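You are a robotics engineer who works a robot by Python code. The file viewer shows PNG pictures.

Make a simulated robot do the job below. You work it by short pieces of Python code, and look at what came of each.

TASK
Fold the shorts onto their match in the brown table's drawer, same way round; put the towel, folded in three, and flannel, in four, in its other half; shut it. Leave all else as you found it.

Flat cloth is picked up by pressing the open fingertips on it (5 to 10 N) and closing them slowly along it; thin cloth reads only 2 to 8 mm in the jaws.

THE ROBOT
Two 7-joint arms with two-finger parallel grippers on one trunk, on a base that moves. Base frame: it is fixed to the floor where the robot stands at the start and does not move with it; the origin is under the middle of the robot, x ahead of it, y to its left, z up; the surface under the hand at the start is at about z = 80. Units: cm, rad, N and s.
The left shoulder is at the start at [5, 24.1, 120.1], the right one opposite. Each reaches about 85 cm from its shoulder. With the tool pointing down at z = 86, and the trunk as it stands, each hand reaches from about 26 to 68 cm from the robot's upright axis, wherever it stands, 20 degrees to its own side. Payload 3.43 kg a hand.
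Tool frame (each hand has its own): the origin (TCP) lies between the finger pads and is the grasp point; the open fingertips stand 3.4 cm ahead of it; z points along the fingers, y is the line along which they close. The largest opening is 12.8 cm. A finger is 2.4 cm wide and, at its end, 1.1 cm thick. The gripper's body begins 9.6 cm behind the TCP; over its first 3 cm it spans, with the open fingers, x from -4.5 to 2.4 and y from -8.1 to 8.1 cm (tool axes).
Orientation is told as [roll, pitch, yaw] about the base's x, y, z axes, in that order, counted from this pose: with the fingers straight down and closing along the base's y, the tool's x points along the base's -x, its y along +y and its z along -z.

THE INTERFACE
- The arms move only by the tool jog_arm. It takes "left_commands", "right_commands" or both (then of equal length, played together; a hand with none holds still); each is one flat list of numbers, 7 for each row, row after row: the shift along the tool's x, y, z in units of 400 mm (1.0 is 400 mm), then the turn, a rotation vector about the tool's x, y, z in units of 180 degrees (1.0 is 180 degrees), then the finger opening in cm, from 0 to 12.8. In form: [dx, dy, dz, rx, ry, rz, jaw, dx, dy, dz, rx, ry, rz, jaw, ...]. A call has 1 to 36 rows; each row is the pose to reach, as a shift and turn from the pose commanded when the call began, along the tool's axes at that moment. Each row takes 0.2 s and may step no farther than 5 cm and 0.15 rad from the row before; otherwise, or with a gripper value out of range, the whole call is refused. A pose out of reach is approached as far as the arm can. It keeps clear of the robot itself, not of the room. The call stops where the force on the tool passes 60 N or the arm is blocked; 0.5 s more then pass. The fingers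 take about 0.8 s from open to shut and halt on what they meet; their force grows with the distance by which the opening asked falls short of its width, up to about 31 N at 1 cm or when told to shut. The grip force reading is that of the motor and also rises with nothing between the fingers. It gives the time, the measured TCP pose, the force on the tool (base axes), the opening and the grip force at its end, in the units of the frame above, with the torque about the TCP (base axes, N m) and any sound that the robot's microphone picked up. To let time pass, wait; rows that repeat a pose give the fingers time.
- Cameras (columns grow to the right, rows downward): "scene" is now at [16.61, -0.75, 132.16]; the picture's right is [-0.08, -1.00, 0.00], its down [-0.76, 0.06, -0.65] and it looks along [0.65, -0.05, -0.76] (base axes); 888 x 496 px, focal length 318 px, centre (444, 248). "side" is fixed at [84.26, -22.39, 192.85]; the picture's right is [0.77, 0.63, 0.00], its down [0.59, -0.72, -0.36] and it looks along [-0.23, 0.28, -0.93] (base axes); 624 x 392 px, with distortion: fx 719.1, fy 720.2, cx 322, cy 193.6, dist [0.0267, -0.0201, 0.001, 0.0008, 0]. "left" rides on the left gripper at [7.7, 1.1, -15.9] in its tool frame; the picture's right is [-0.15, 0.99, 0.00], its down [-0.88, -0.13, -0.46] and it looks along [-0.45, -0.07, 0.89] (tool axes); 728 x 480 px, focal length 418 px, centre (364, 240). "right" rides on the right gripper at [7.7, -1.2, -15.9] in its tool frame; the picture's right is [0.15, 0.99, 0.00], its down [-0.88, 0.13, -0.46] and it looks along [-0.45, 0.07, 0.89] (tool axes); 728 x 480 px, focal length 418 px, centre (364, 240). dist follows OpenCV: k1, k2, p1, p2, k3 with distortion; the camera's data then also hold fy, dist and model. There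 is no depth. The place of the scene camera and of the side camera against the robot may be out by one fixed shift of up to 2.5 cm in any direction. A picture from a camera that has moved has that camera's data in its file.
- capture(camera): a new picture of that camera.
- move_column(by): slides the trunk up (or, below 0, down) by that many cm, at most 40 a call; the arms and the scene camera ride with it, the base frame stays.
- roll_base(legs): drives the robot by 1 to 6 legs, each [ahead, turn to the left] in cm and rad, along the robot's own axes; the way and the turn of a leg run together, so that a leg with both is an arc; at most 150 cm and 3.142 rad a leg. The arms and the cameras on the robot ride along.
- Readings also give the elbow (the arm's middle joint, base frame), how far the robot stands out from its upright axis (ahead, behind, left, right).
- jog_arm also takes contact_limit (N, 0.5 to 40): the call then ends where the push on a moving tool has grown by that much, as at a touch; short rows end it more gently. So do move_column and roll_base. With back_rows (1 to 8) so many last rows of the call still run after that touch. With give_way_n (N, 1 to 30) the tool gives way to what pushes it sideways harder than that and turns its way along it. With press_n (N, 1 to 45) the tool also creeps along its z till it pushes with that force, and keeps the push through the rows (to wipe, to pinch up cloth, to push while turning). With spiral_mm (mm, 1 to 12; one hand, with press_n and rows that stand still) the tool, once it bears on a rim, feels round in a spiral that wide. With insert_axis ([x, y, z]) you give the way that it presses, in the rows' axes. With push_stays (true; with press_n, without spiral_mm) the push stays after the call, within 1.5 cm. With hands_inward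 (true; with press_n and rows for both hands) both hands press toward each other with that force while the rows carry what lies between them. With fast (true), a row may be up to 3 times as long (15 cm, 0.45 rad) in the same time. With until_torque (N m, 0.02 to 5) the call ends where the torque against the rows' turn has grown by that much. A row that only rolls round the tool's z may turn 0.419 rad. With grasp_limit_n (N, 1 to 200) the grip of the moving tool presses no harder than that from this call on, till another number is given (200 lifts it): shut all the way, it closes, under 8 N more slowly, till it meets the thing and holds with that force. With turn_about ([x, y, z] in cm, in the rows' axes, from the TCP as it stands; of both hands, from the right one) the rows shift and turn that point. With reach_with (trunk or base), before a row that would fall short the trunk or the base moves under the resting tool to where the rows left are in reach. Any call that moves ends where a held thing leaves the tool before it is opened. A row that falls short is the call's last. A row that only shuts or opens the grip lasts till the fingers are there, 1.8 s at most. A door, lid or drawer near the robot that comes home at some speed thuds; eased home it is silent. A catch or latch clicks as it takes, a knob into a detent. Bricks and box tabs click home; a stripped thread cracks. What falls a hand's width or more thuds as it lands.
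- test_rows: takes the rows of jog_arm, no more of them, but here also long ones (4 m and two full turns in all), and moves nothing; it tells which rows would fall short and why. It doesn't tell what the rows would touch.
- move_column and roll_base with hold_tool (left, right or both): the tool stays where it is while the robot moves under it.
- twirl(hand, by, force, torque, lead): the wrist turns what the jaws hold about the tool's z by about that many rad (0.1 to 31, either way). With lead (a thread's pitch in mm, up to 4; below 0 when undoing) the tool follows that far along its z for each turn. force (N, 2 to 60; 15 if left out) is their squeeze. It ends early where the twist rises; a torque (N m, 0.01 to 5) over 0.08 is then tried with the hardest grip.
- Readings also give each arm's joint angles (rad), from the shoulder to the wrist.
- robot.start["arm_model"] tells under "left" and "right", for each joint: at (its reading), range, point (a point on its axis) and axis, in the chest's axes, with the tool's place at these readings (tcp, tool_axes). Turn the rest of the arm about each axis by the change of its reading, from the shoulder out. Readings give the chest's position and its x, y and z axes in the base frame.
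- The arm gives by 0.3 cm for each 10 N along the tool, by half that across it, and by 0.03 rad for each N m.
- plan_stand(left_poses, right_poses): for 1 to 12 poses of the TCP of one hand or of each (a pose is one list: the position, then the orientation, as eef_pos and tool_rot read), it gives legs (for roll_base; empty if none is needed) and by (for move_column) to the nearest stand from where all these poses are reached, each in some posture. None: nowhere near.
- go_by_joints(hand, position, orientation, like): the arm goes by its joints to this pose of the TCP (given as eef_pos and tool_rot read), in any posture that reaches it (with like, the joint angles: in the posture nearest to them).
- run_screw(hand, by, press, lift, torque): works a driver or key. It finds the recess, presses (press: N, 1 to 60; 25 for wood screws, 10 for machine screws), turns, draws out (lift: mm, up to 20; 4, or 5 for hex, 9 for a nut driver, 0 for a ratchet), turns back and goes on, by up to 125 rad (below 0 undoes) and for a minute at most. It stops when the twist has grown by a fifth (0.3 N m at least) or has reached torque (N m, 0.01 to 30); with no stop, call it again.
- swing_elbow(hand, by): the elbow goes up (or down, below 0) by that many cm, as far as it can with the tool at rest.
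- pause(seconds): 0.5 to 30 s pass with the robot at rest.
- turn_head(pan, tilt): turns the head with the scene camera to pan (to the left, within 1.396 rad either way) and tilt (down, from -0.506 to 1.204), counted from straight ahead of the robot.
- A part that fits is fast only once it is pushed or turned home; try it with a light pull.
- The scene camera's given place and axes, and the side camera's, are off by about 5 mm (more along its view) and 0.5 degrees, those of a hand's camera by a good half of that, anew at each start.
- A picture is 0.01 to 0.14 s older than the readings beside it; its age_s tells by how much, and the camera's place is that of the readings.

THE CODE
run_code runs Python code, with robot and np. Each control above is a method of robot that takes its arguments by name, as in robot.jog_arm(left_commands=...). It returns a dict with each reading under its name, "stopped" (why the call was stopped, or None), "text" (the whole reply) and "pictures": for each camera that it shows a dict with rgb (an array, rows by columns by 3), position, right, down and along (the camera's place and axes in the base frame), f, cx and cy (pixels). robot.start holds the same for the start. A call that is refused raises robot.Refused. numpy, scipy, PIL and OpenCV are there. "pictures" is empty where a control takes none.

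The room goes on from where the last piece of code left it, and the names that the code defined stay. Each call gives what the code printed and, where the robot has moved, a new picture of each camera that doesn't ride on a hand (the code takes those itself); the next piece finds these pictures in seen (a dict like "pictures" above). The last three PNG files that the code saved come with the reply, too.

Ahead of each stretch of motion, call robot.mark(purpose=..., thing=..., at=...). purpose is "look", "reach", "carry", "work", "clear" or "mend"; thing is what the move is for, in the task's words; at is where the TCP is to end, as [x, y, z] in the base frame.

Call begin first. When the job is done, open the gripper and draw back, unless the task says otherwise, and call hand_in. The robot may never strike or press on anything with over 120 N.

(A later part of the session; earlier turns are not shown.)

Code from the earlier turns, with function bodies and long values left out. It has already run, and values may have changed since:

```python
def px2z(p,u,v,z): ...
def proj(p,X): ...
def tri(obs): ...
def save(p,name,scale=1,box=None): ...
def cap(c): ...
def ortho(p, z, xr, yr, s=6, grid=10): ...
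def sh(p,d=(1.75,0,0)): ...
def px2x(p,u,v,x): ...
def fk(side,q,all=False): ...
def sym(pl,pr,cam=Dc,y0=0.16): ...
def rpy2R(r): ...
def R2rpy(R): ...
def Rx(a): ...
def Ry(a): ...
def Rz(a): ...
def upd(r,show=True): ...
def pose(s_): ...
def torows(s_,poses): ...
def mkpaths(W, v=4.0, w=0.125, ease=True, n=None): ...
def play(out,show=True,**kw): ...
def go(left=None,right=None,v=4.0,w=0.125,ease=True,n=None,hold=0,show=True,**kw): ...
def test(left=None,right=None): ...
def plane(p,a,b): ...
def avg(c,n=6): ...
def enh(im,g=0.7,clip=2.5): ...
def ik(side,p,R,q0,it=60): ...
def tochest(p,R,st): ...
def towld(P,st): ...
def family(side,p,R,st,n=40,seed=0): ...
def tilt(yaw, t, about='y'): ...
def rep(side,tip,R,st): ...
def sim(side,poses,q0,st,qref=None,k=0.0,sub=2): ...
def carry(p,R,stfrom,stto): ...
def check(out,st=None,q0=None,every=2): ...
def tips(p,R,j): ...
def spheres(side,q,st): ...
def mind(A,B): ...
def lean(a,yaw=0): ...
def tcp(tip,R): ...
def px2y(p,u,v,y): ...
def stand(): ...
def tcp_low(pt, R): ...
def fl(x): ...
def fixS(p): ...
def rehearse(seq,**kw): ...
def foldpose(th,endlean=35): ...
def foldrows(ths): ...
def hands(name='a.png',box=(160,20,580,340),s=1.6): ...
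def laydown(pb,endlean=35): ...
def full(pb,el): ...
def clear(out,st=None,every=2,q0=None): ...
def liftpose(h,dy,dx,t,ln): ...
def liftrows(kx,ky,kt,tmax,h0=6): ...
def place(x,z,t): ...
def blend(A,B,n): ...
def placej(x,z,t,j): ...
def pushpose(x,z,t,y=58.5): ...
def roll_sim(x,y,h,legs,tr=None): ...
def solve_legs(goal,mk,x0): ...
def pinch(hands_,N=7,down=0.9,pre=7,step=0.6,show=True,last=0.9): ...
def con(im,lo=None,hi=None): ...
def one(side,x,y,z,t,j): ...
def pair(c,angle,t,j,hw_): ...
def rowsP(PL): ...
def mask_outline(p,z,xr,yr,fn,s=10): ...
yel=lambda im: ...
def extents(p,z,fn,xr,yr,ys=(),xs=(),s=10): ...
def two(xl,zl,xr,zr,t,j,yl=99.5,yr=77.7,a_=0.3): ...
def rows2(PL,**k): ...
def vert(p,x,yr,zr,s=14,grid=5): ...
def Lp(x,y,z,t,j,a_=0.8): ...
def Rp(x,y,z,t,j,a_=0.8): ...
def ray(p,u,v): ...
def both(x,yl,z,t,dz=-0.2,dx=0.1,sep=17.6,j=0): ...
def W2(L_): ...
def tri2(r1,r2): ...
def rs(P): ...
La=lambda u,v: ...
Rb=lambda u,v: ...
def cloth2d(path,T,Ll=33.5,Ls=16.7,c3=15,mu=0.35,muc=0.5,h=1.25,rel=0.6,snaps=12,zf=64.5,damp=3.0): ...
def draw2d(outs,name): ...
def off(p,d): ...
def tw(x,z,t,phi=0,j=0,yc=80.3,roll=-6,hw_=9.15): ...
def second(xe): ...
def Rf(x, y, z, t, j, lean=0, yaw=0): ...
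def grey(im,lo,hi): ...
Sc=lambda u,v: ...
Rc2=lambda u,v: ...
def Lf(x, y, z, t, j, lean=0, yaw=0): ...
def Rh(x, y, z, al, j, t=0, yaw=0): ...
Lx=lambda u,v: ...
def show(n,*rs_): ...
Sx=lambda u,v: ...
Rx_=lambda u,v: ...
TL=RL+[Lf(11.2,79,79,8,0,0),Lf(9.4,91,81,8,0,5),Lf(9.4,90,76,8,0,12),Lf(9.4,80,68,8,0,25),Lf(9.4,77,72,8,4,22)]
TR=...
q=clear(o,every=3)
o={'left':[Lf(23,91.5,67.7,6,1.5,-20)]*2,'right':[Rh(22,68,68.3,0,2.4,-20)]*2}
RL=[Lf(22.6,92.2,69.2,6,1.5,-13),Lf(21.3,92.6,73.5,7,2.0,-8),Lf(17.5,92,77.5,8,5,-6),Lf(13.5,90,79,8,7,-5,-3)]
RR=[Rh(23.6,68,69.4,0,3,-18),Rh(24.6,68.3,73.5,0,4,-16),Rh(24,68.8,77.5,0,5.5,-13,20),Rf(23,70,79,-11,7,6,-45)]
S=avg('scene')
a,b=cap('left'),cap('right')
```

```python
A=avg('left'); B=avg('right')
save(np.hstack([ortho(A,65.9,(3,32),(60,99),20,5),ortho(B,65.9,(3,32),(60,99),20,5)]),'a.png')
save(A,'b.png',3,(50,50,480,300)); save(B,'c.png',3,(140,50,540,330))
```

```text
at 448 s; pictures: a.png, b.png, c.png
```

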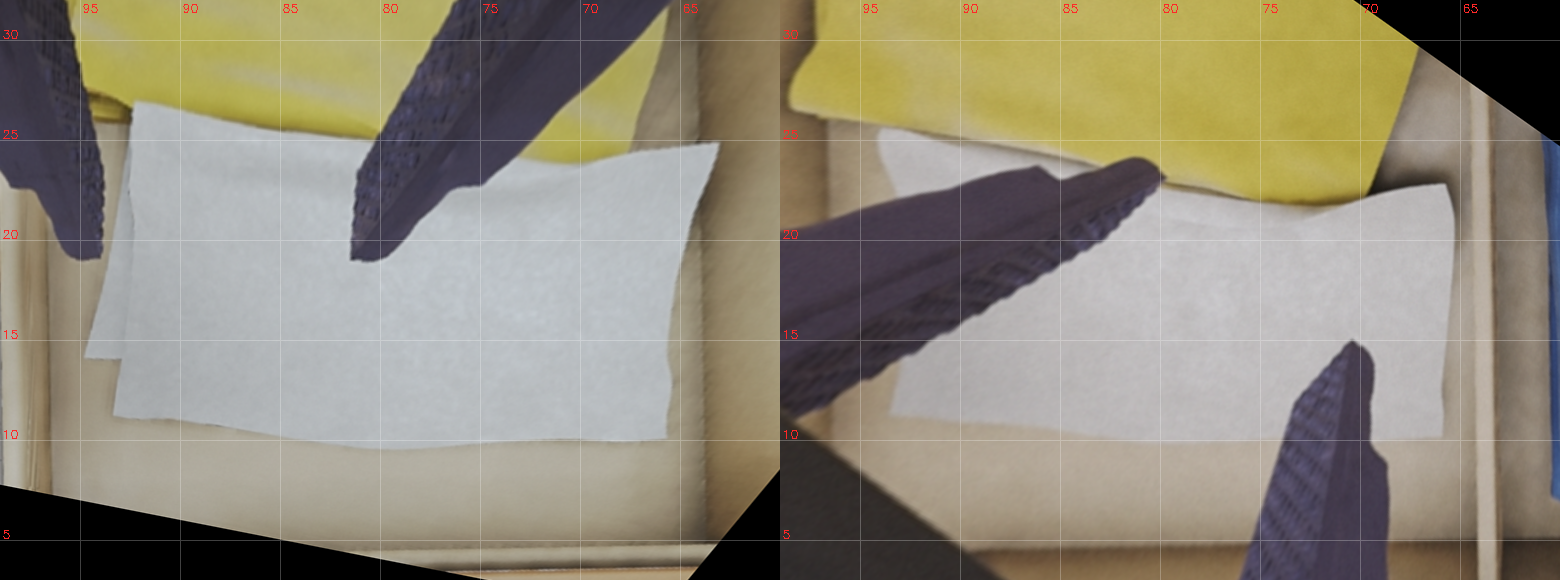

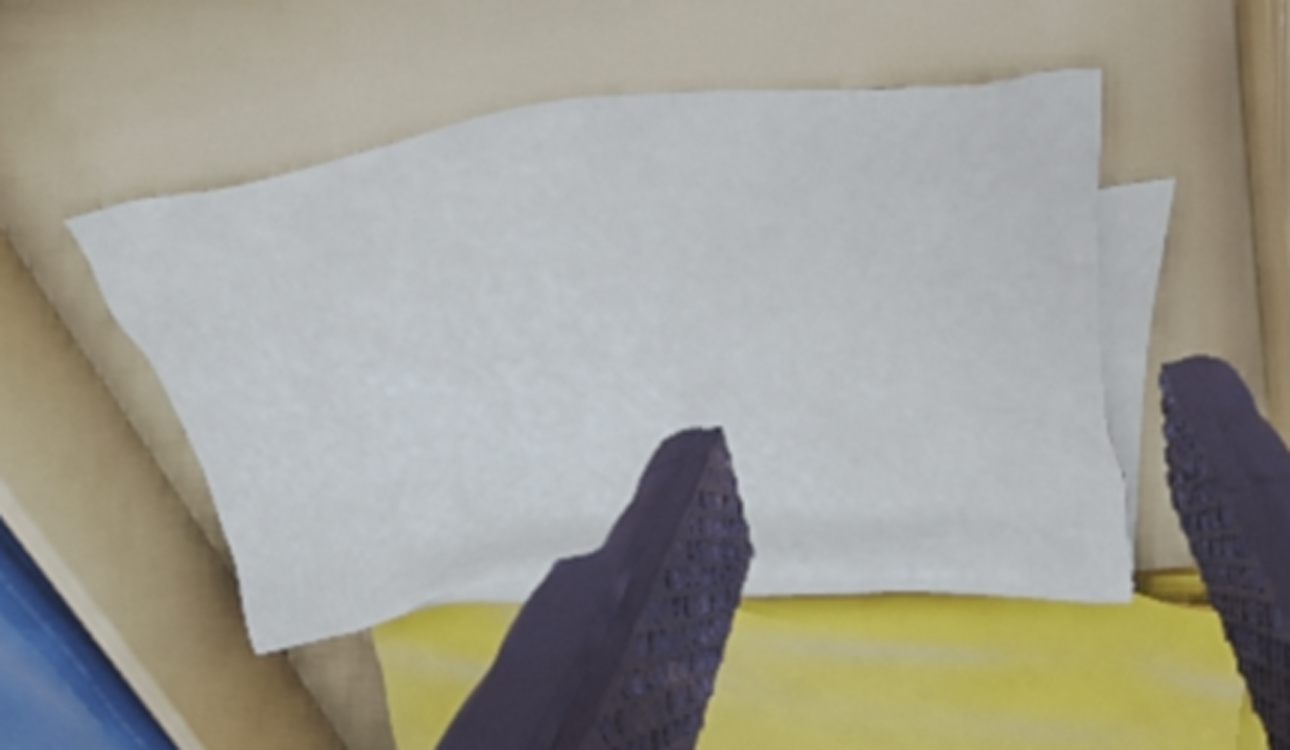

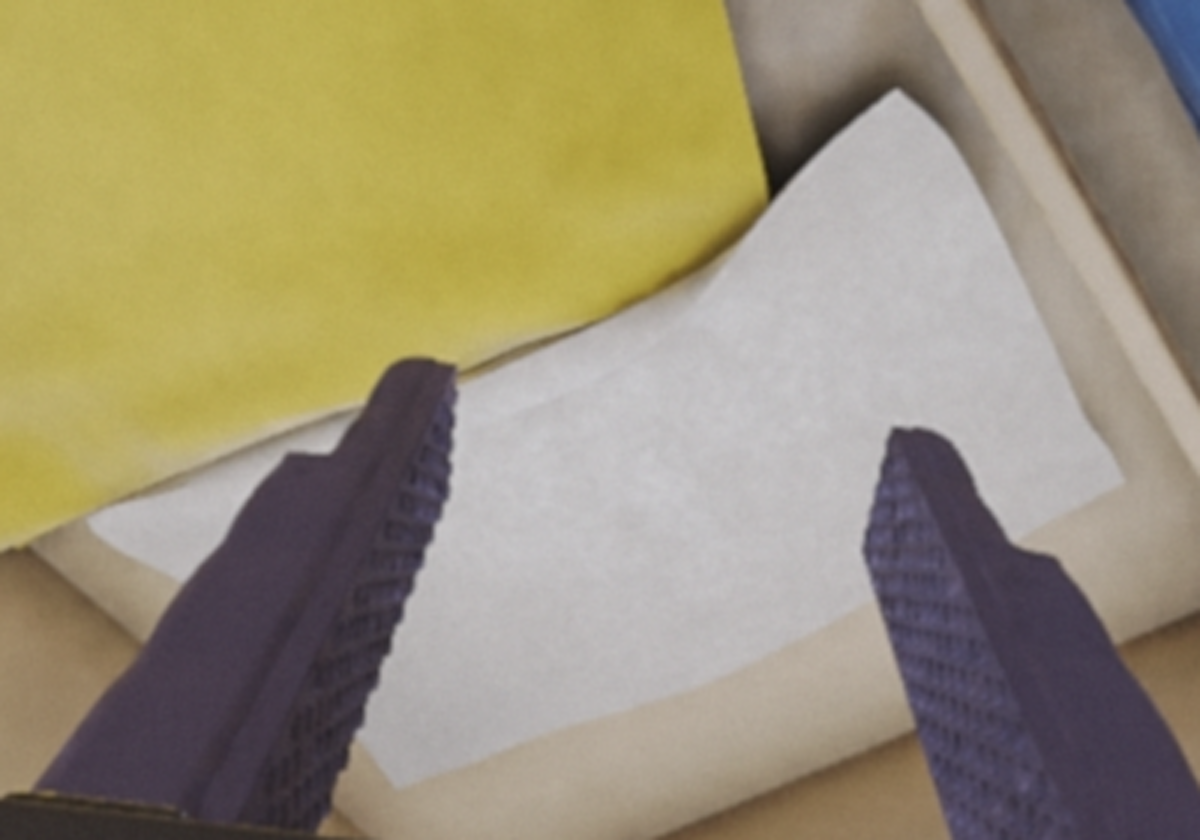

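```python
AL=[Lf(13.2,83,75,11,7,0,-5),Lf(13.3,79.9,70,11,7,0,-5),Lf(13.4,79.9,67.3,11,7,0,-5)]
AR=[Rf(22,75.5,75.5,-15,7,2,-18),Rf(20.9,79.2,70,-16,7,0,-5),Rf(20.4,79.3,67.3,-16,7,0,-5)]
def pair(xc,y,z,lean,j=0,yaw=0,d=6.9):
    c,s=np.cos(np.radians(yaw)),np.sin(np.radians(yaw))
    return Lf(xc-d/2*c,y-d/2*s,z,11,j,lean,yaw),Rf(xc+d/2*c,y+d/2*s,z,-16,j,lean,yaw)
for nm,P in(('B',[(16.5,79,78,0,0,-4),(14,73.5,79,-3),(14,74,75,-10),(14,84.5,68,-22),(14,89.5,69,-18,4),(14,90,76,-10,4)]),
            ('A',[(16.5,81,78,0,0,-4),(14,92,79,3),(14,92,75,8),(14,82,68,14),(14,77,69,10,4),(14,77,76,5,4)])):
    pl=[pair(*p) for p in P]; TL=AL+[p[0] for p in pl]; TR=AR+[p[1] for p in pl]
    print(nm,test(TL,TR))
    o=mkpaths({'left':TL,'right':TR},v=3.5)
    q=clear(o,every=3); print(q)
```

```text
B right hand would fall short: row 8 (row 8: the arm would meet the robot's body; short by 2.3 cm and 0.035 rad; another posture of the arm reaches the last pose; with reach_with the robot looks for a place from which the rows are in reach)
0 L [12.97 89.57 82.32] el [  8.58 121.38 110.44] e0.0 | R [23.13 69.74 82.23] el [  2.62  45.83 111.07] e0.0 gap 12.2 wall 39.8
3 L [12.57 84.1  79.27] el [  8.93 114.2  108.73] e0.0 | R [22.89 74.07 79.64] el [  6.1   51.51 109.61] e0.0 gap 6.8 wall 45.5
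6 L [12.71 79.96 71.73] el [  6.7  108.66 104.91] e0.0 | R [21.56 79.19 71.65] el [  7.58  59.83 105.8 ] e0.0 gap 4.0 wall 53.8
9 L [12.52 79.49 80.21] el [  8.61 109.38 108.84] e0.0 | R [20.99 78.86 80.14] el [  8.26  56.33 109.7 ] e0.0 gap 3.6 wall 50.3
12 L [ 9.9  74.02 80.39] el [  7.52 106.49 107.67] e0.0 | R [18.39 74.02 80.32] el [  7.43  53.52 110.53] e0.0 gap 3.6 wall 47.5
15 L [ 9.9  81.   72.42] el [  6.19 116.76 103.34] e0.0 | R [18.39 80.97 72.35] el [  8.39  65.9  106.17] e0.0 gap 3.6 wall 59.8
18 L [ 9.9  90.54 72.44] el [  4.87 125.53 105.24] e0.0 | R [18.39 90.52 72.38] el [  5.82  77.39 106.07] e0.0 gap 3.6 wall 59.8
21 L [ 9.9  90.58 79.29] el [  7.39 123.77 109.11] e0.0 | R [18.39 90.57 79.22] el [  9.22  69.92 108.86] e0.0 gap 3.6 wall 59.8
{'left': array([ 1.23,  0.37, -1.84,  1.99,  0.89, -1.22,  1.78]), 'right': array([ 1.22, -0.06, -1.63,  0.96,  1.47, -1.63, -2.06])}
A left hand would fall short: row 8, 9 (row 8: the arm would meet the robot's body; short by 4.9 cm and 0.07 rad; another posture of the arm reaches the last pose; with reach_with the robot looks for a place from which the rows are in reach)
0 L [12.96 89.56 82.31] el [  8.58 121.36 110.44] e0.0 | R [23.13 69.75 82.23] el [  2.63  45.84 111.07] e0.0 gap 12.2 wall 39.8
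3 L [12.57 84.03 79.21] el [  8.92 114.1  108.7 ] e0.0 | R [22.89 74.14 79.58] el [  6.14  51.61 109.58] e0.0 gap 6.8 wall 45.6
6 L [12.72 79.96 71.4 ] el [  6.6  108.59 104.75] e0.0 | R [21.5  79.18 71.32] el [  7.52  59.93 105.65] e0.0 gap 3.9 wall 53.9
9 L [12.49 80.98 80.61] el [  8.91 110.88 109.13] e0.0 | R [20.96 80.37 80.54] el [  8.62  57.4  109.76] e0.0 gap 3.6 wall 51.4
12 L [10.18 90.66 82.28] el [  9.04 119.23 110.43] e0.0 | R [18.66 90.6  82.21] el [  9.77  64.2  109.7 ] e0.0 gap 3.5 wall 58.2
15 L [ 9.9  89.65 75.24] el [  8.23 114.25 106.99] e0.0 | R [18.39 89.67 75.17] el [  7.98  62.33 105.76] e0.0 gap 3.6 wall 56.3
18 L [ 9.9  78.96 71.43] el [  4.29 102.13 104.52] e0.0 | R [18.39 78.98 71.37] el [  5.17  54.37 104.73] e0.0 gap 3.6 wall 48.4
21 L [ 9.9  76.62 78.13] el [  6.46 103.79 107.25] e0.0 | R [18.39 76.63 78.06] el [  6.08  52.33 108.47] e0.0 gap 3.6 wall 46.3
22 L [ 9.9  76.71 79.32] el [  6.85 104.24 107.74] e0.0 | R [18.39 76.72 79.26] el [  6.27  52.26 109.03] e0.0 gap 3.6 wall 46.3
{'left': array([ 1.17, -0.27, -1.77,  1.36,  1.03, -1.52,  1.69]), 'right': array([ 1.18,  0.52, -1.55,  1.43,  1.54, -1.45, -2.26])}
at 448 s; pictures: scene, side
```

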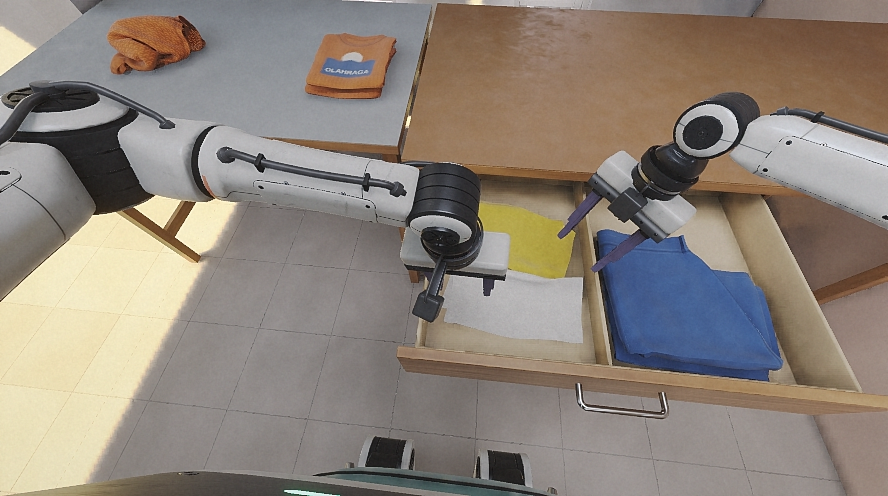

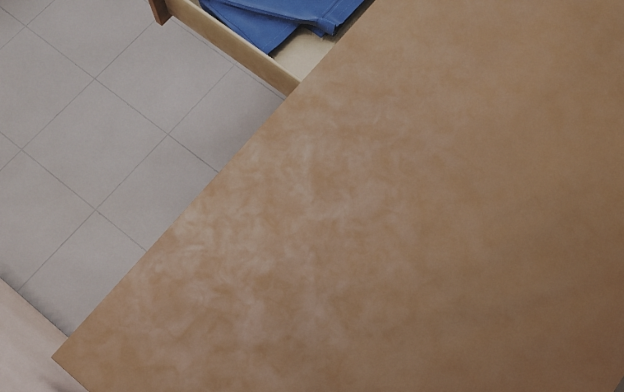

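```python
for nm,P in(('B1',[(16.5,79,78,0,0,-4),(14.5,73.5,79,-3),(14.5,74,75,-10),(14.5,84.5,68,-22),(14.5,89,69,-10,4),(14.5,89,76,-6,4)]),
            ('B2',[(16.5,79,78,0,0,-4),(14.5,72.5,79,-3),(14.5,73,75,-10),(14.5,83.5,68,-26),(14.5,88,69,-15,4),(14.5,88,76,-6,4)])):
    pl=[pair(*p) for p in P]; TL=AL+[p[0] for p in pl]; TR=AR+[p[1] for p in pl]
    print(nm,test(TL,TR))
o=mkpaths({'left':AL,'right':AR},v=3.0); print(len(o['left']))
for l,r_ in zip(o['left'],o['right']): print((l[0]+3.4*l[1][:,2]).round(1),(r_[0]+3.4*r_[1][:,2]).round(1))
```

```text
B1 every row is in reach
B2 right hand would fall short: row 7 (row 7: the arm would meet the robot's body; short by 0.4 cm and 0.017 rad; another posture of the arm reaches the last pose; with reach_with the robot looks for a place from which the rows are in reach)
9
[13.4 89.2 78.9] [22.9 70.5 78.9]
[13.3 87.4 78.2] [22.7 71.7 78.5]
[13.2 85.6 77.2] [22.4 73.1 77.5]
[13.2 83.9 75.9] [22.2 74.6 76.3]
[13.2 82.4 74.4] [21.9 76.2 74.9]
[13.2 80.7 72.3] [21.4 78.2 72.6]
[13.3 79.9 69.9] [20.9 79.2 69.9]
[13.4 79.9 68. ] [20.5 79.3 68. ]
[13.4 79.9 67.3] [20.4 79.3 67.3]
at 448 s; pictures: scene, side
```

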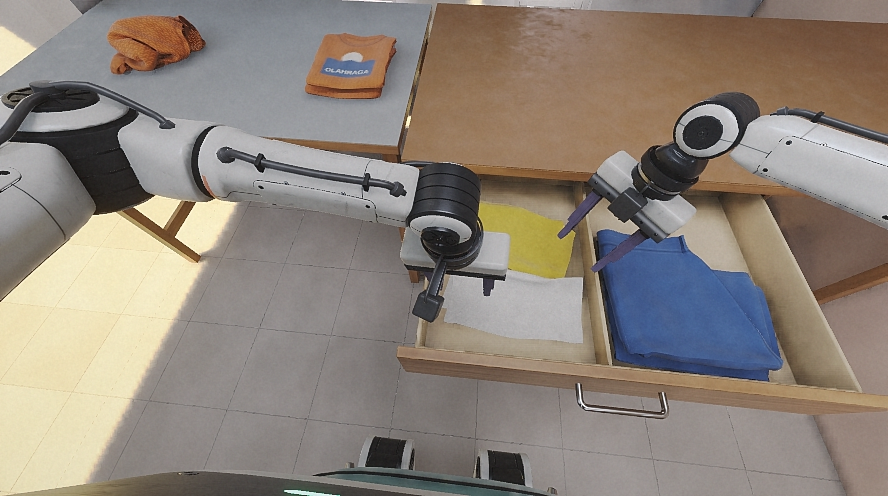

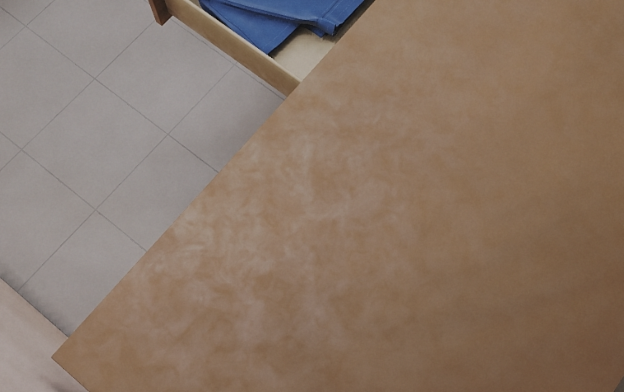

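```python
robot.mark(purpose="reach",thing="flannel",at=[12.8,79.9,70.7])
r=play(o,True)
A=avg('left',4); B=avg('right',4); save(np.hstack([A['rgb'],B['rgb']]),'c.png',1)
save(np.hstack([ortho(A,66,(5,30),(68,92),24,5),ortho(B,66,(5,30),(68,92),24,5)]),'a.png')
```

```text
t 450.5 stopped None base [-24.99, 89.77, 0.011] chest [-24.95, 89.83, 119.57] out [61.0, 28.0, 30.0, 37.0]
  left [12.84, 80.06, 70.62] [0.005, -0.187, -0.086] F [-0.5, 0.7, 2.3] gap 6.92 gf 0.2 el [6.1, 108.4, 104.3] q [1.065, -0.134, -1.868, 1.283, 0.93, -1.234, 1.532]
  right [21.37, 79.25, 70.61] [-0.004, -0.279, 3.046] F [0.8, 0.3, 1.2] gap 6.99 gf 0.1 el [7.4, 60.0, 105.3] q [1.086, 0.264, -1.609, 0.981, 1.48, -1.36, -2.309]
  >> left joints allow a turn about the tool's z of: [3.491, -1.92] | right joints allow a turn about the tool's z of: [5.236, -0.698] | stops so far: 1
at 451 s; pictures: scene, side, c.png, a.png
```

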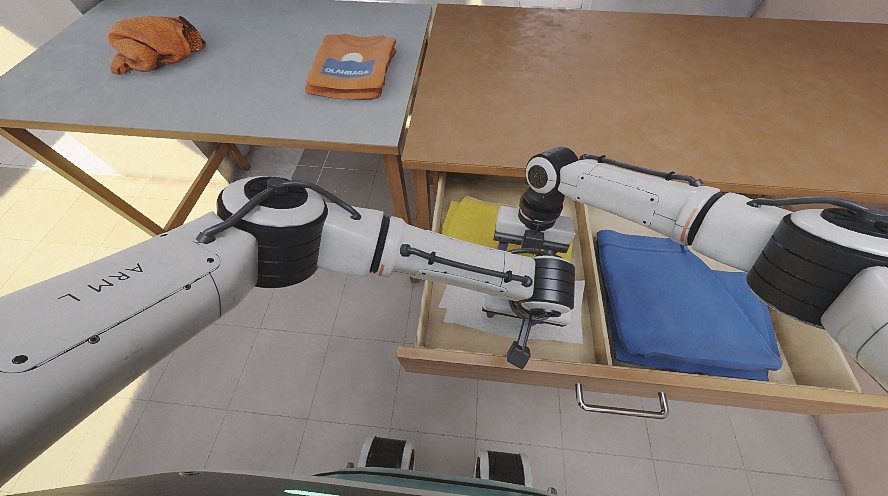

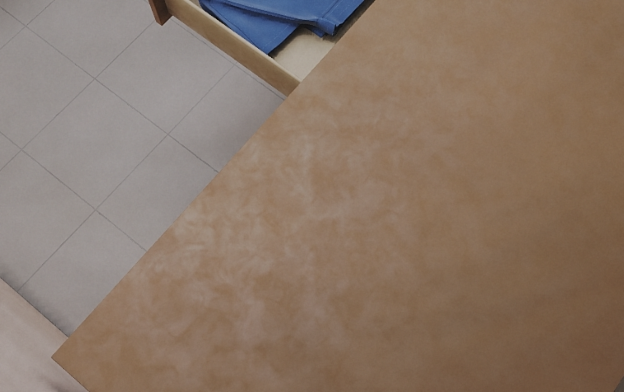

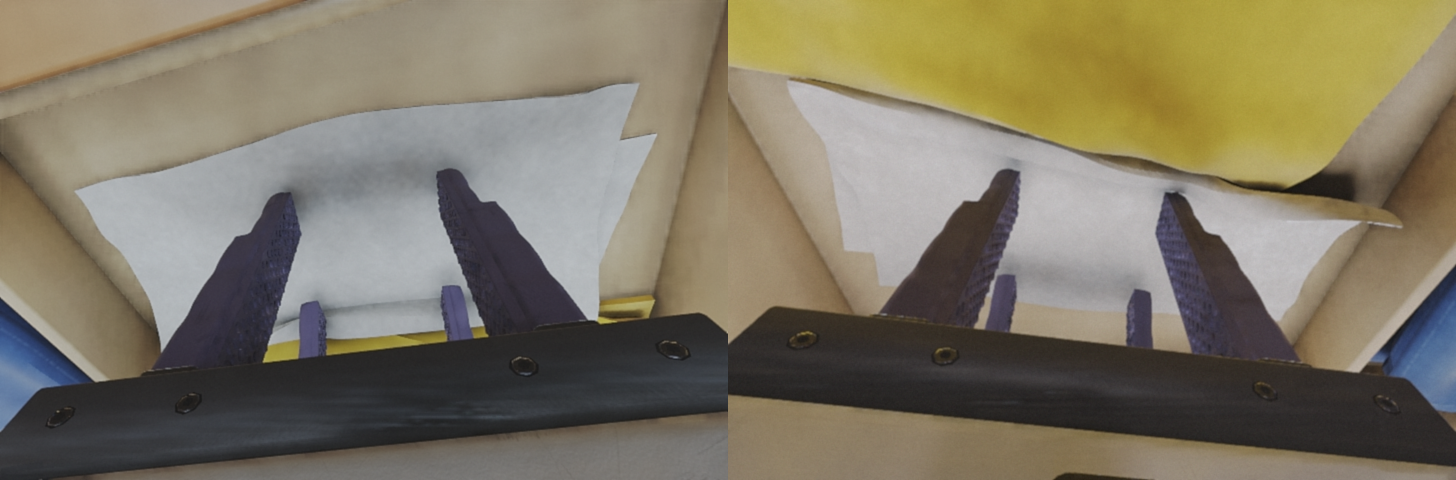

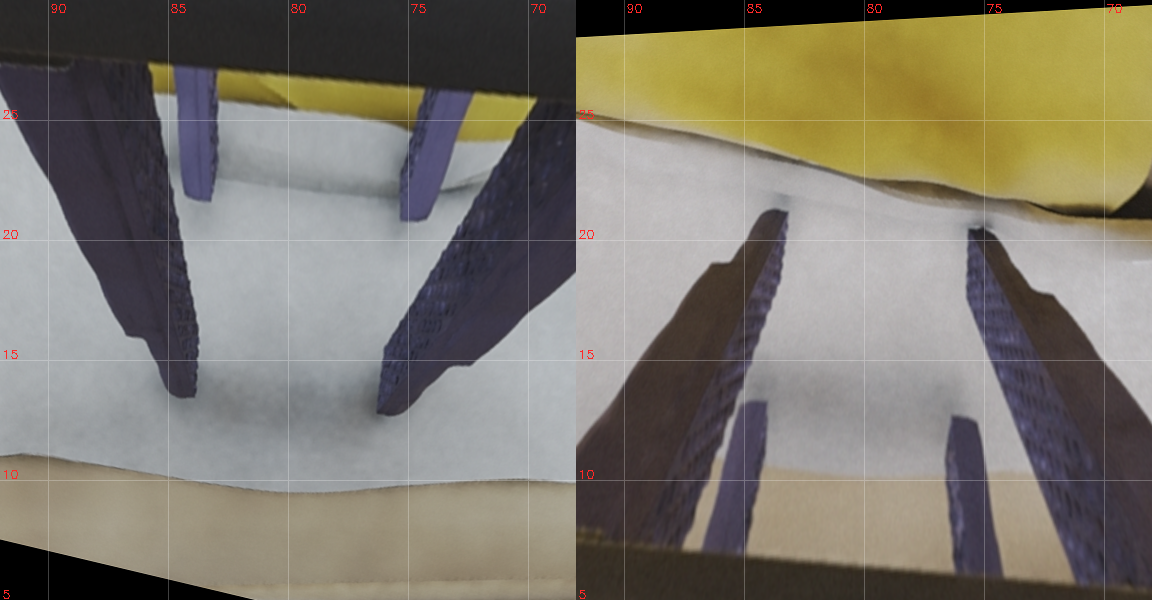

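```python
robot.mark(purpose="work",thing="flannel",at=[12.9,80,69.3])
r=pinch(['left','right'],7,0.9,7,0.55)
A=avg('left',4); B=avg('right',4); save(np.hstack([A['rgb'],B['rgb']]),'c.png',1)
save(A,'a.png',3,(150,50,600,340)); save(B,'b.png',3,(150,50,600,340))
```

```text
t 487.3 stopped None base [-24.99, 89.77, 0.011] chest [-25.03, 89.84, 119.57] out [60.0, 28.0, 30.0, 36.0]
  left [12.97, 79.95, 69.25] [0.0, -0.19, -0.087] F [1.2, 0.6, 6.8] gap 0.41 gf 25.0 el [5.5, 108.2, 103.4] q [1.028, -0.141, -1.866, 1.236, 0.902, -1.208, 1.508]
  right [21.19, 79.31, 69.3] [0.002, -0.274, 3.053] F [-0.6, -1.0, 7.3] gap 0.67 gf 15.1 el [7.1, 60.7, 104.5] q [1.058, 0.243, -1.604, 0.939, 1.456, -1.346, -2.33]
  >> left joints allow a turn about the tool's z of: [3.142, -1.92] | right joints allow a turn about the tool's z of: [5.411, -0.524] | stops so far: 1
at 487 s; pictures: scene, side, c.png, a.png, b.png
```

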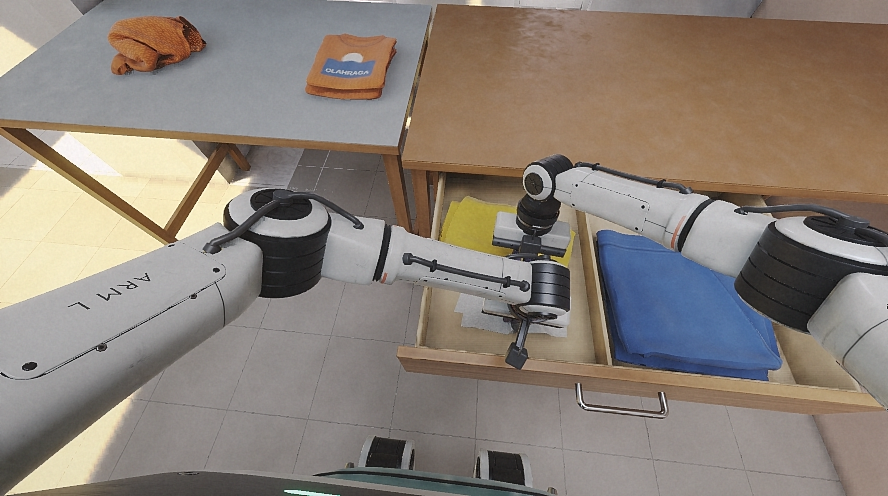

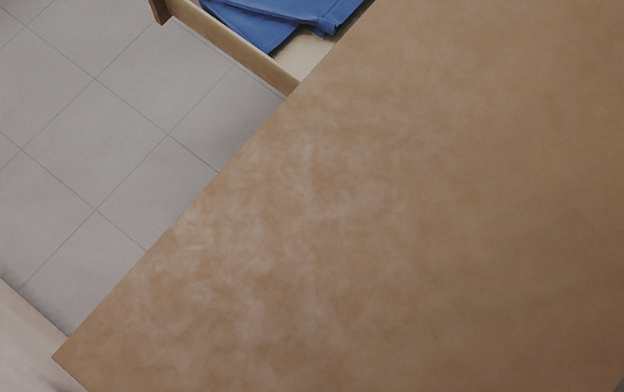

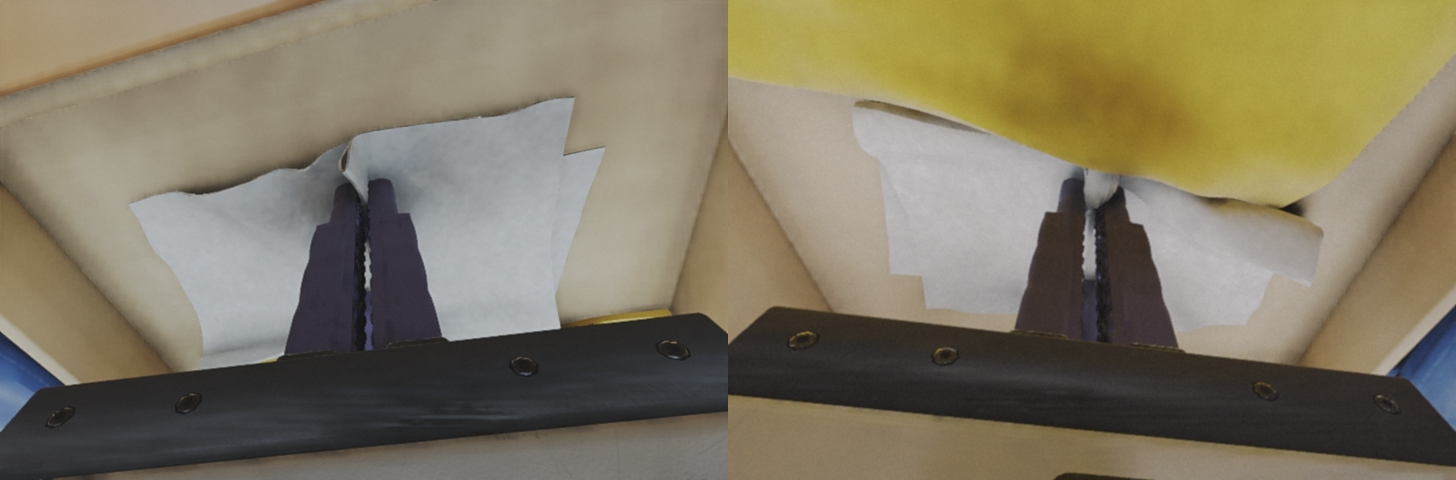

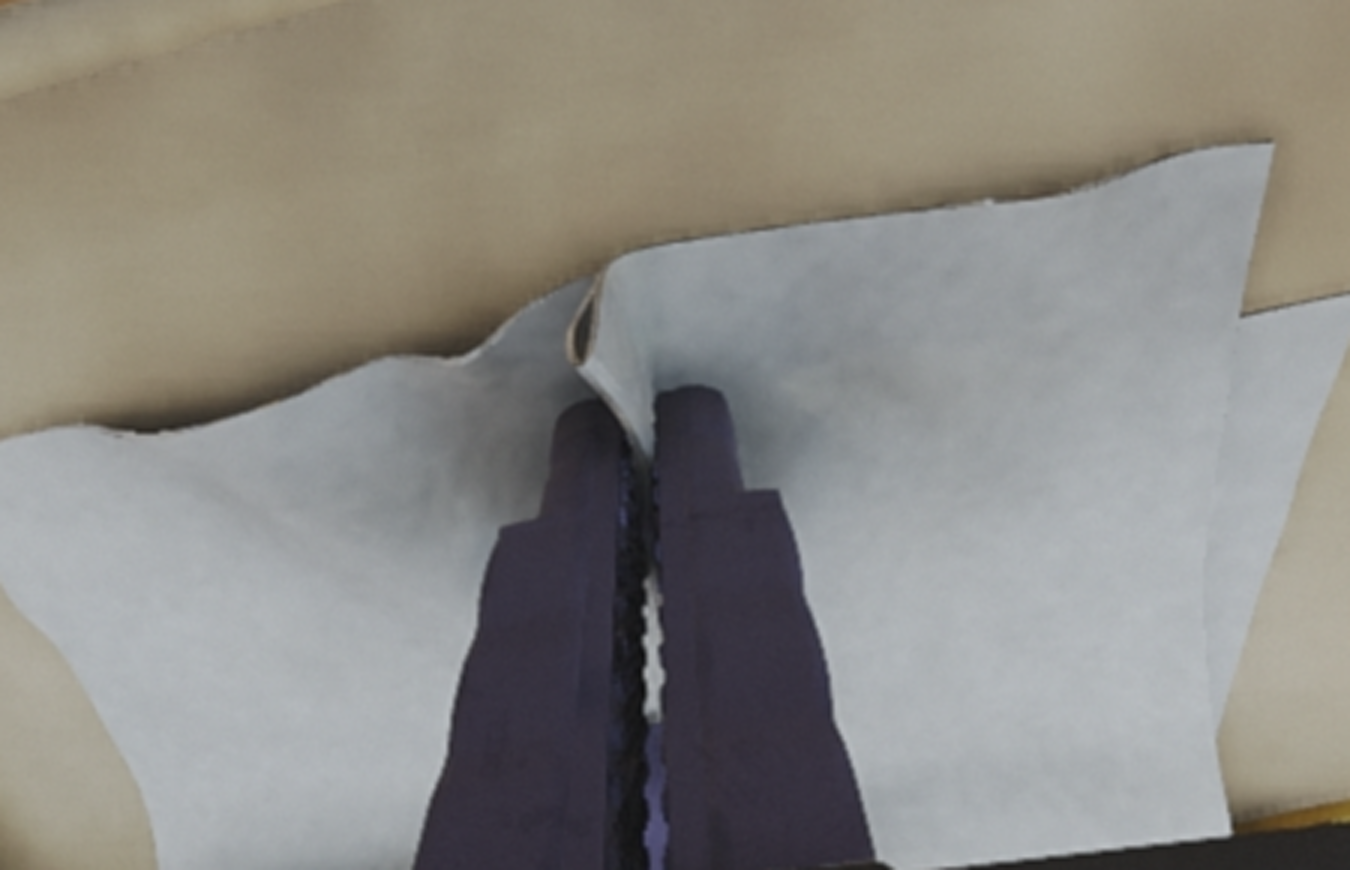

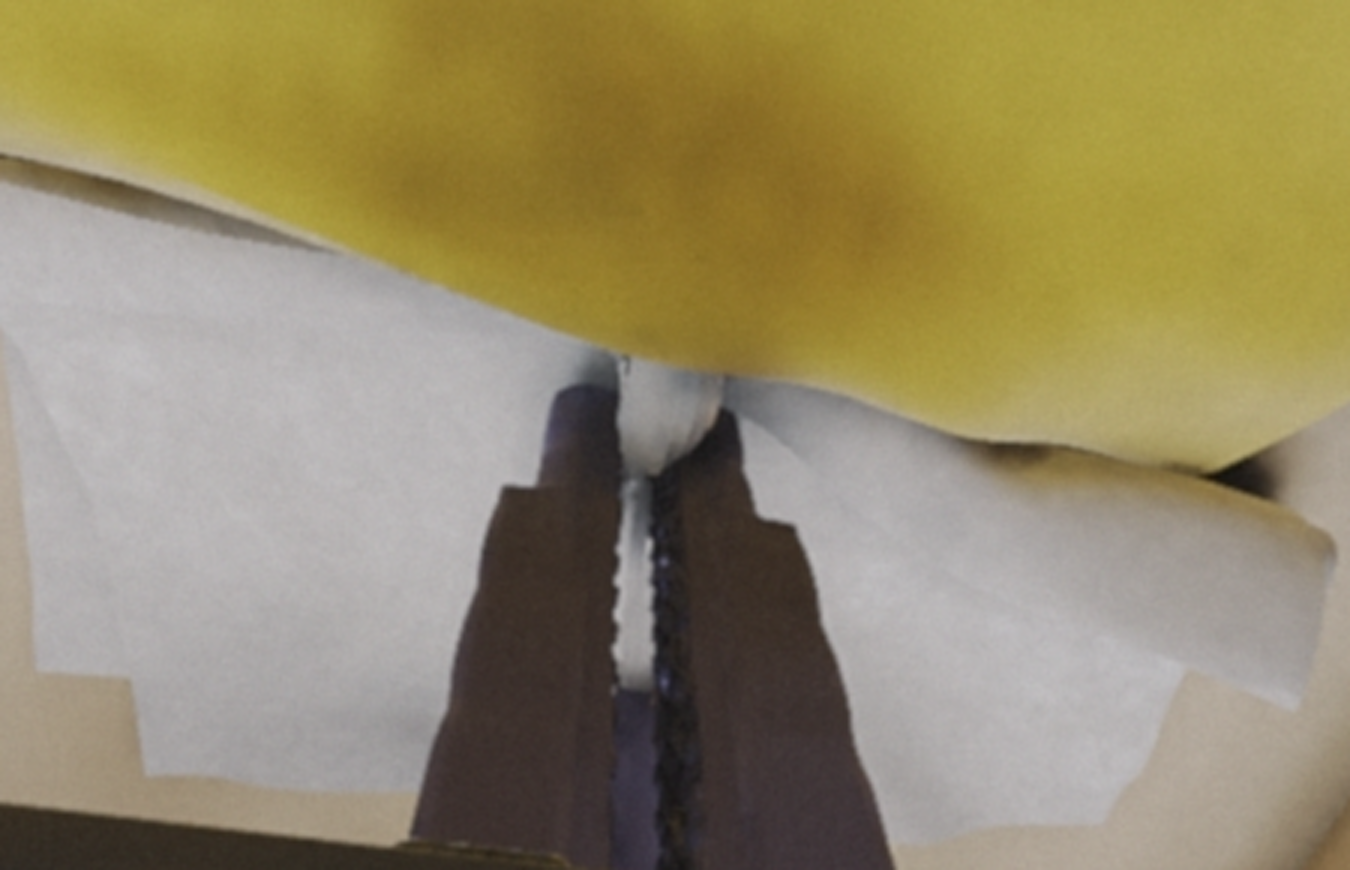

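```python
for s_ in('left','right'):
    p_,R_=pose(s_); print(p_+3.4*R_[:,2])
pl=[pair(16.4,79.5,68,0,0,-5,6.8),pair(15.4,78.3,73.5,0,0,-4,6.8)]
robot.mark(purpose="work",thing="flannel",at=[11.4,78.6,76.8])
r=go(left=[p[0] for p in pl],right=[p[1] for p in pl],v=1.5)
A=avg('left',4); B=avg('right',4); save(np.hstack([A['rgb'],B['rgb']]),'c.png',1)
save(A,'a.png',3,(150,20,600,310)); save(B,'b.png',3,(150,20,600,310))
```

```text
[13.61 79.89 65.91]
[20.27 79.38 66.03]
t 489.2 stopped None base [-24.99, 89.77, 0.011] chest [-24.94, 89.82, 119.65] out [59.0, 28.0, 30.0, 41.0]
  left [11.47, 78.63, 76.51] [0.0, -0.194, -0.068] F [3.1, -0.1, 0.1] gap 0.37 gf 25.3 el [7.2, 108.2, 106.4] q [1.134, -0.138, -1.789, 1.429, 0.958, -1.377, 1.613]
  right [19.76, 77.91, 76.4] [-0.003, -0.29, 3.068] F [-0.8, 0.1, -0.3] gap 0.48 gf 31.6 el [7.3, 55.9, 107.5] q [1.143, 0.403, -1.559, 1.251, 1.482, -1.47, -2.206]
  >> left joints allow a turn about the tool's z of: [4.363, -1.92] | right joints allow a turn about the tool's z of: [5.236, -0.698] | stops so far: 1
at 489 s; pictures: scene, side, c.png, a.png, b.png
```

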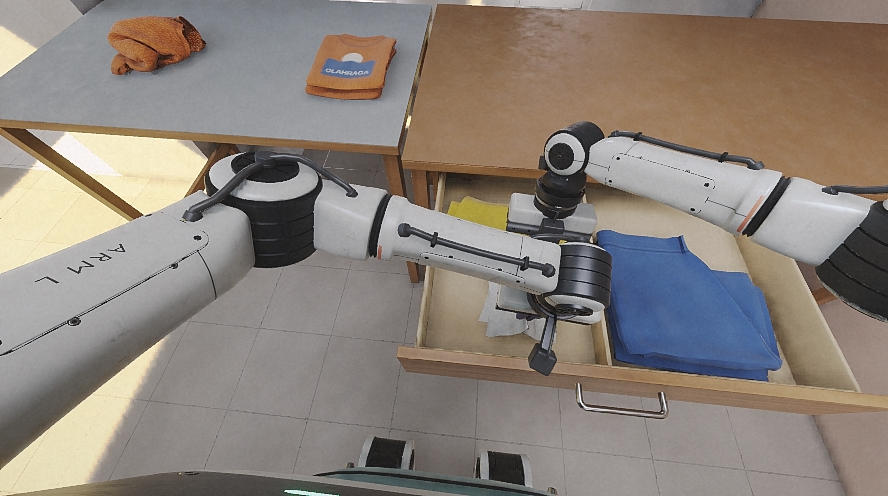

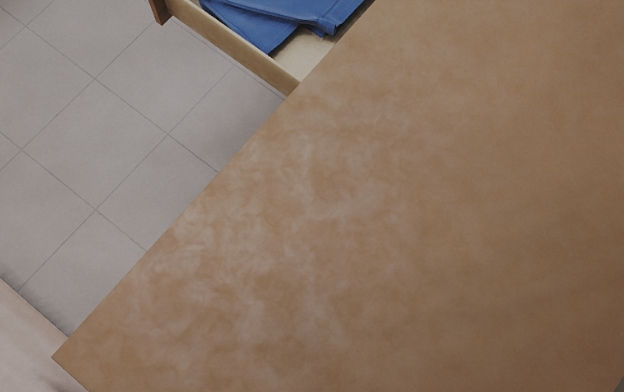

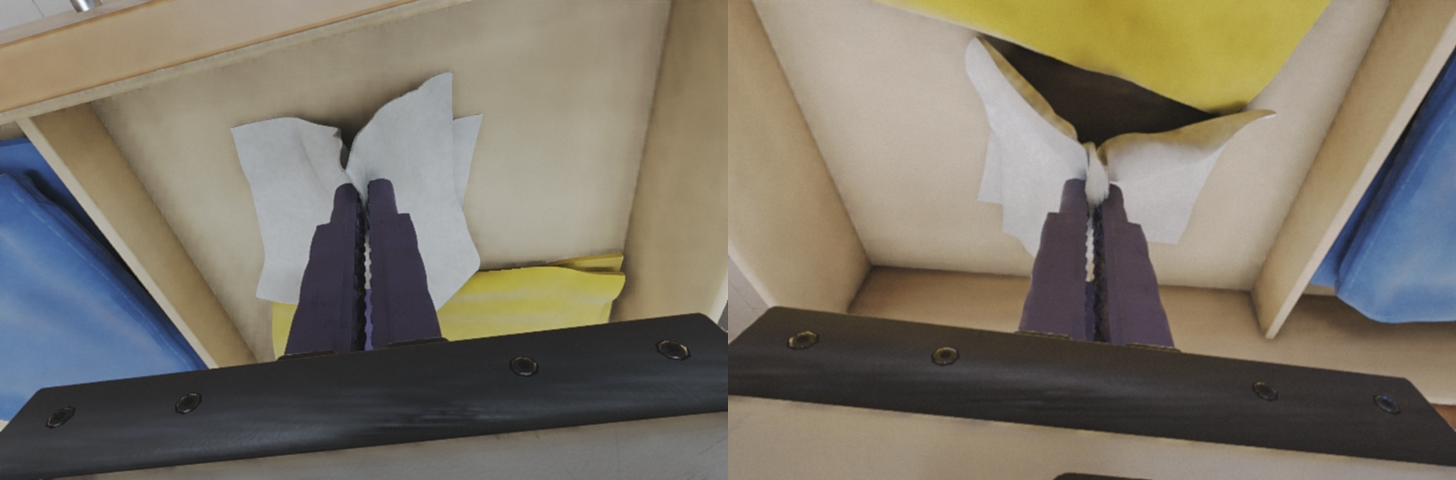

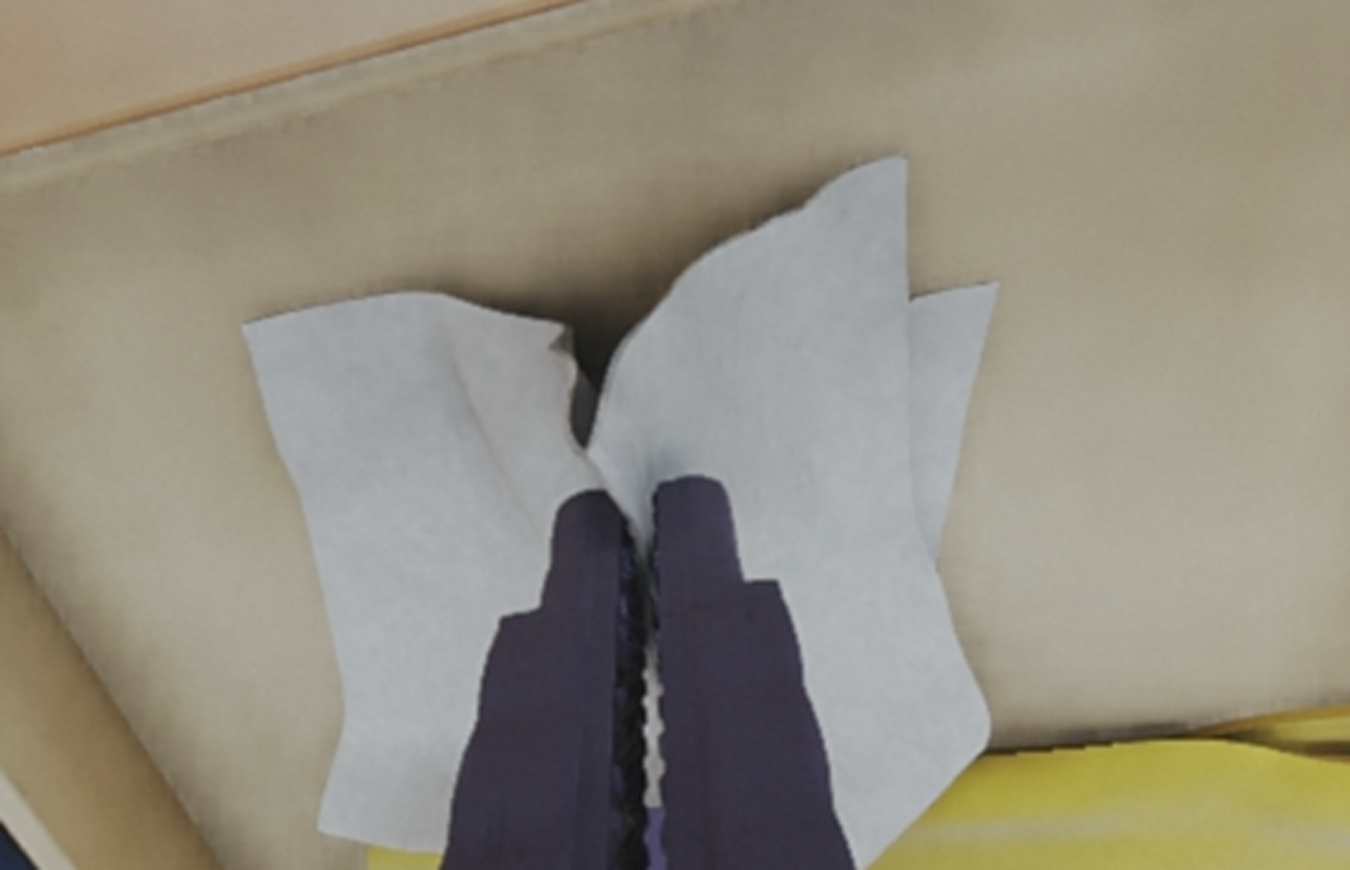

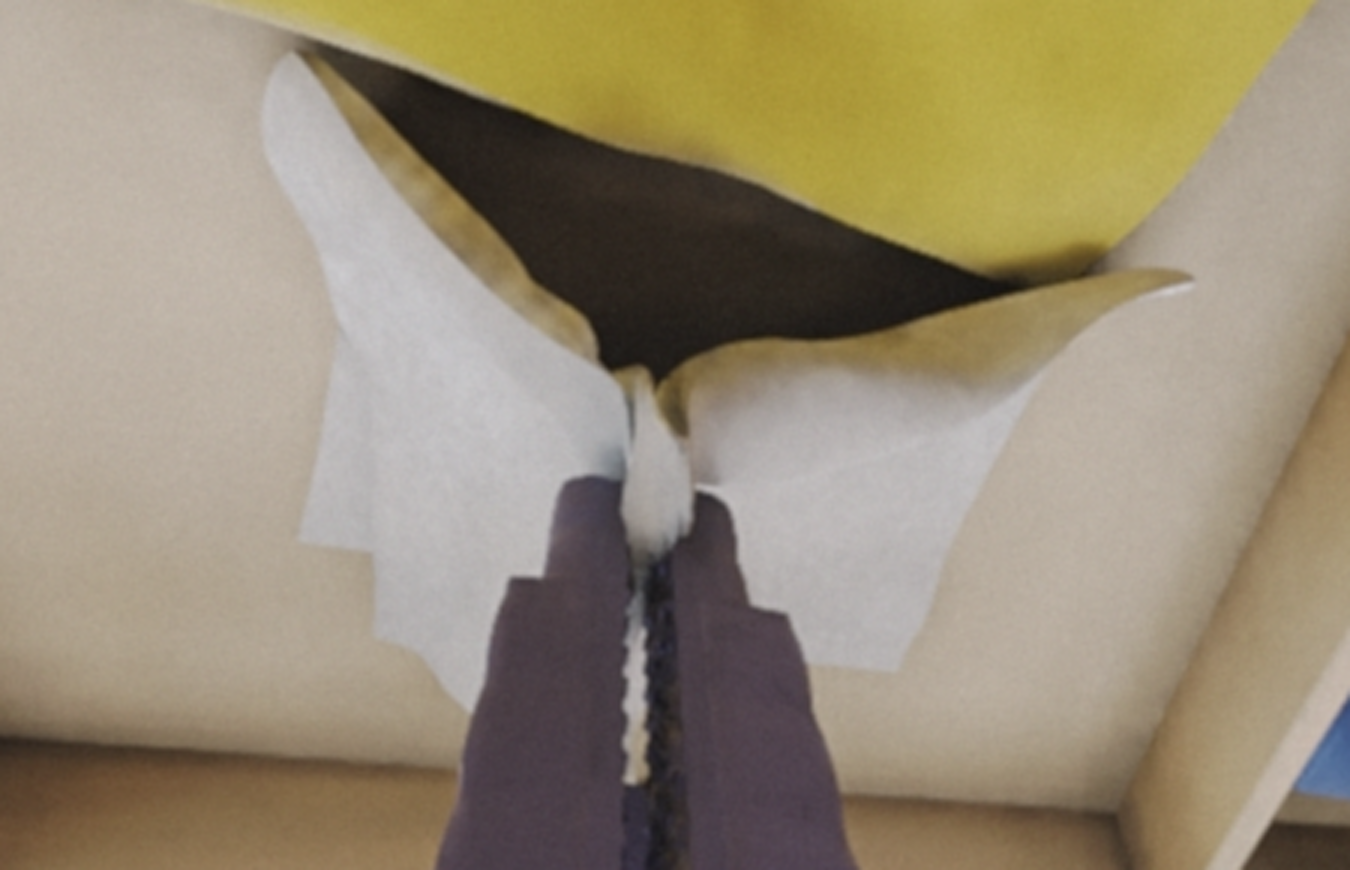

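```python
pl=[pair(14.8,76.5,77.5,-3,0,-2,6.8),pair(14.3,73,78.8,-10,0,0,6.8)]
print(test([p[0] for p in pl],[p[1] for p in pl]))
robot.mark(purpose="carry",thing="flannel",at=[10.3,73.6,82.1])
r=go(left=[p[0] for p in pl],right=[p[1] for p in pl],v=1.4)
A=avg('left',4); B=avg('right',4); save(np.hstack([A['rgb'],B['rgb']]),'c.png',1)
save(A,'a.png',3,(150,20,600,310)); save(B,'b.png',3,(150,20,600,310))
```

```text
every row is in reach
t 491.1 stopped None base [-24.99, 89.77, 0.011] chest [-24.94, 89.82, 119.55] out [58.0, 28.0, 30.0, 43.0]
  left [10.24, 73.46, 82.11] [-0.173, -0.19, 0.035] F [3.3, 0.4, 1.3] gap 0.37 gf 25.0 el [7.41, 107.3, 107.3] q [1.162, -0.168, -1.674, 1.506, 0.955, -1.375, 1.735]
  right [18.56, 73.55, 82.01] [0.18, -0.274, 3.089] F [-1.0, 0.6, -1.1] gap 0.48 gf 31.2 el [7.8, 53.8, 111.2] q [1.274, 0.476, -1.618, 1.438, 1.475, -1.651, -2.115]
  >> left joints allow a turn about the tool's z of: [4.363, -1.745] | right joints allow a turn about the tool's z of: [5.236, -0.873] | stops so far: 1
at 491 s; pictures: scene, side, c.png, a.png, b.png
```

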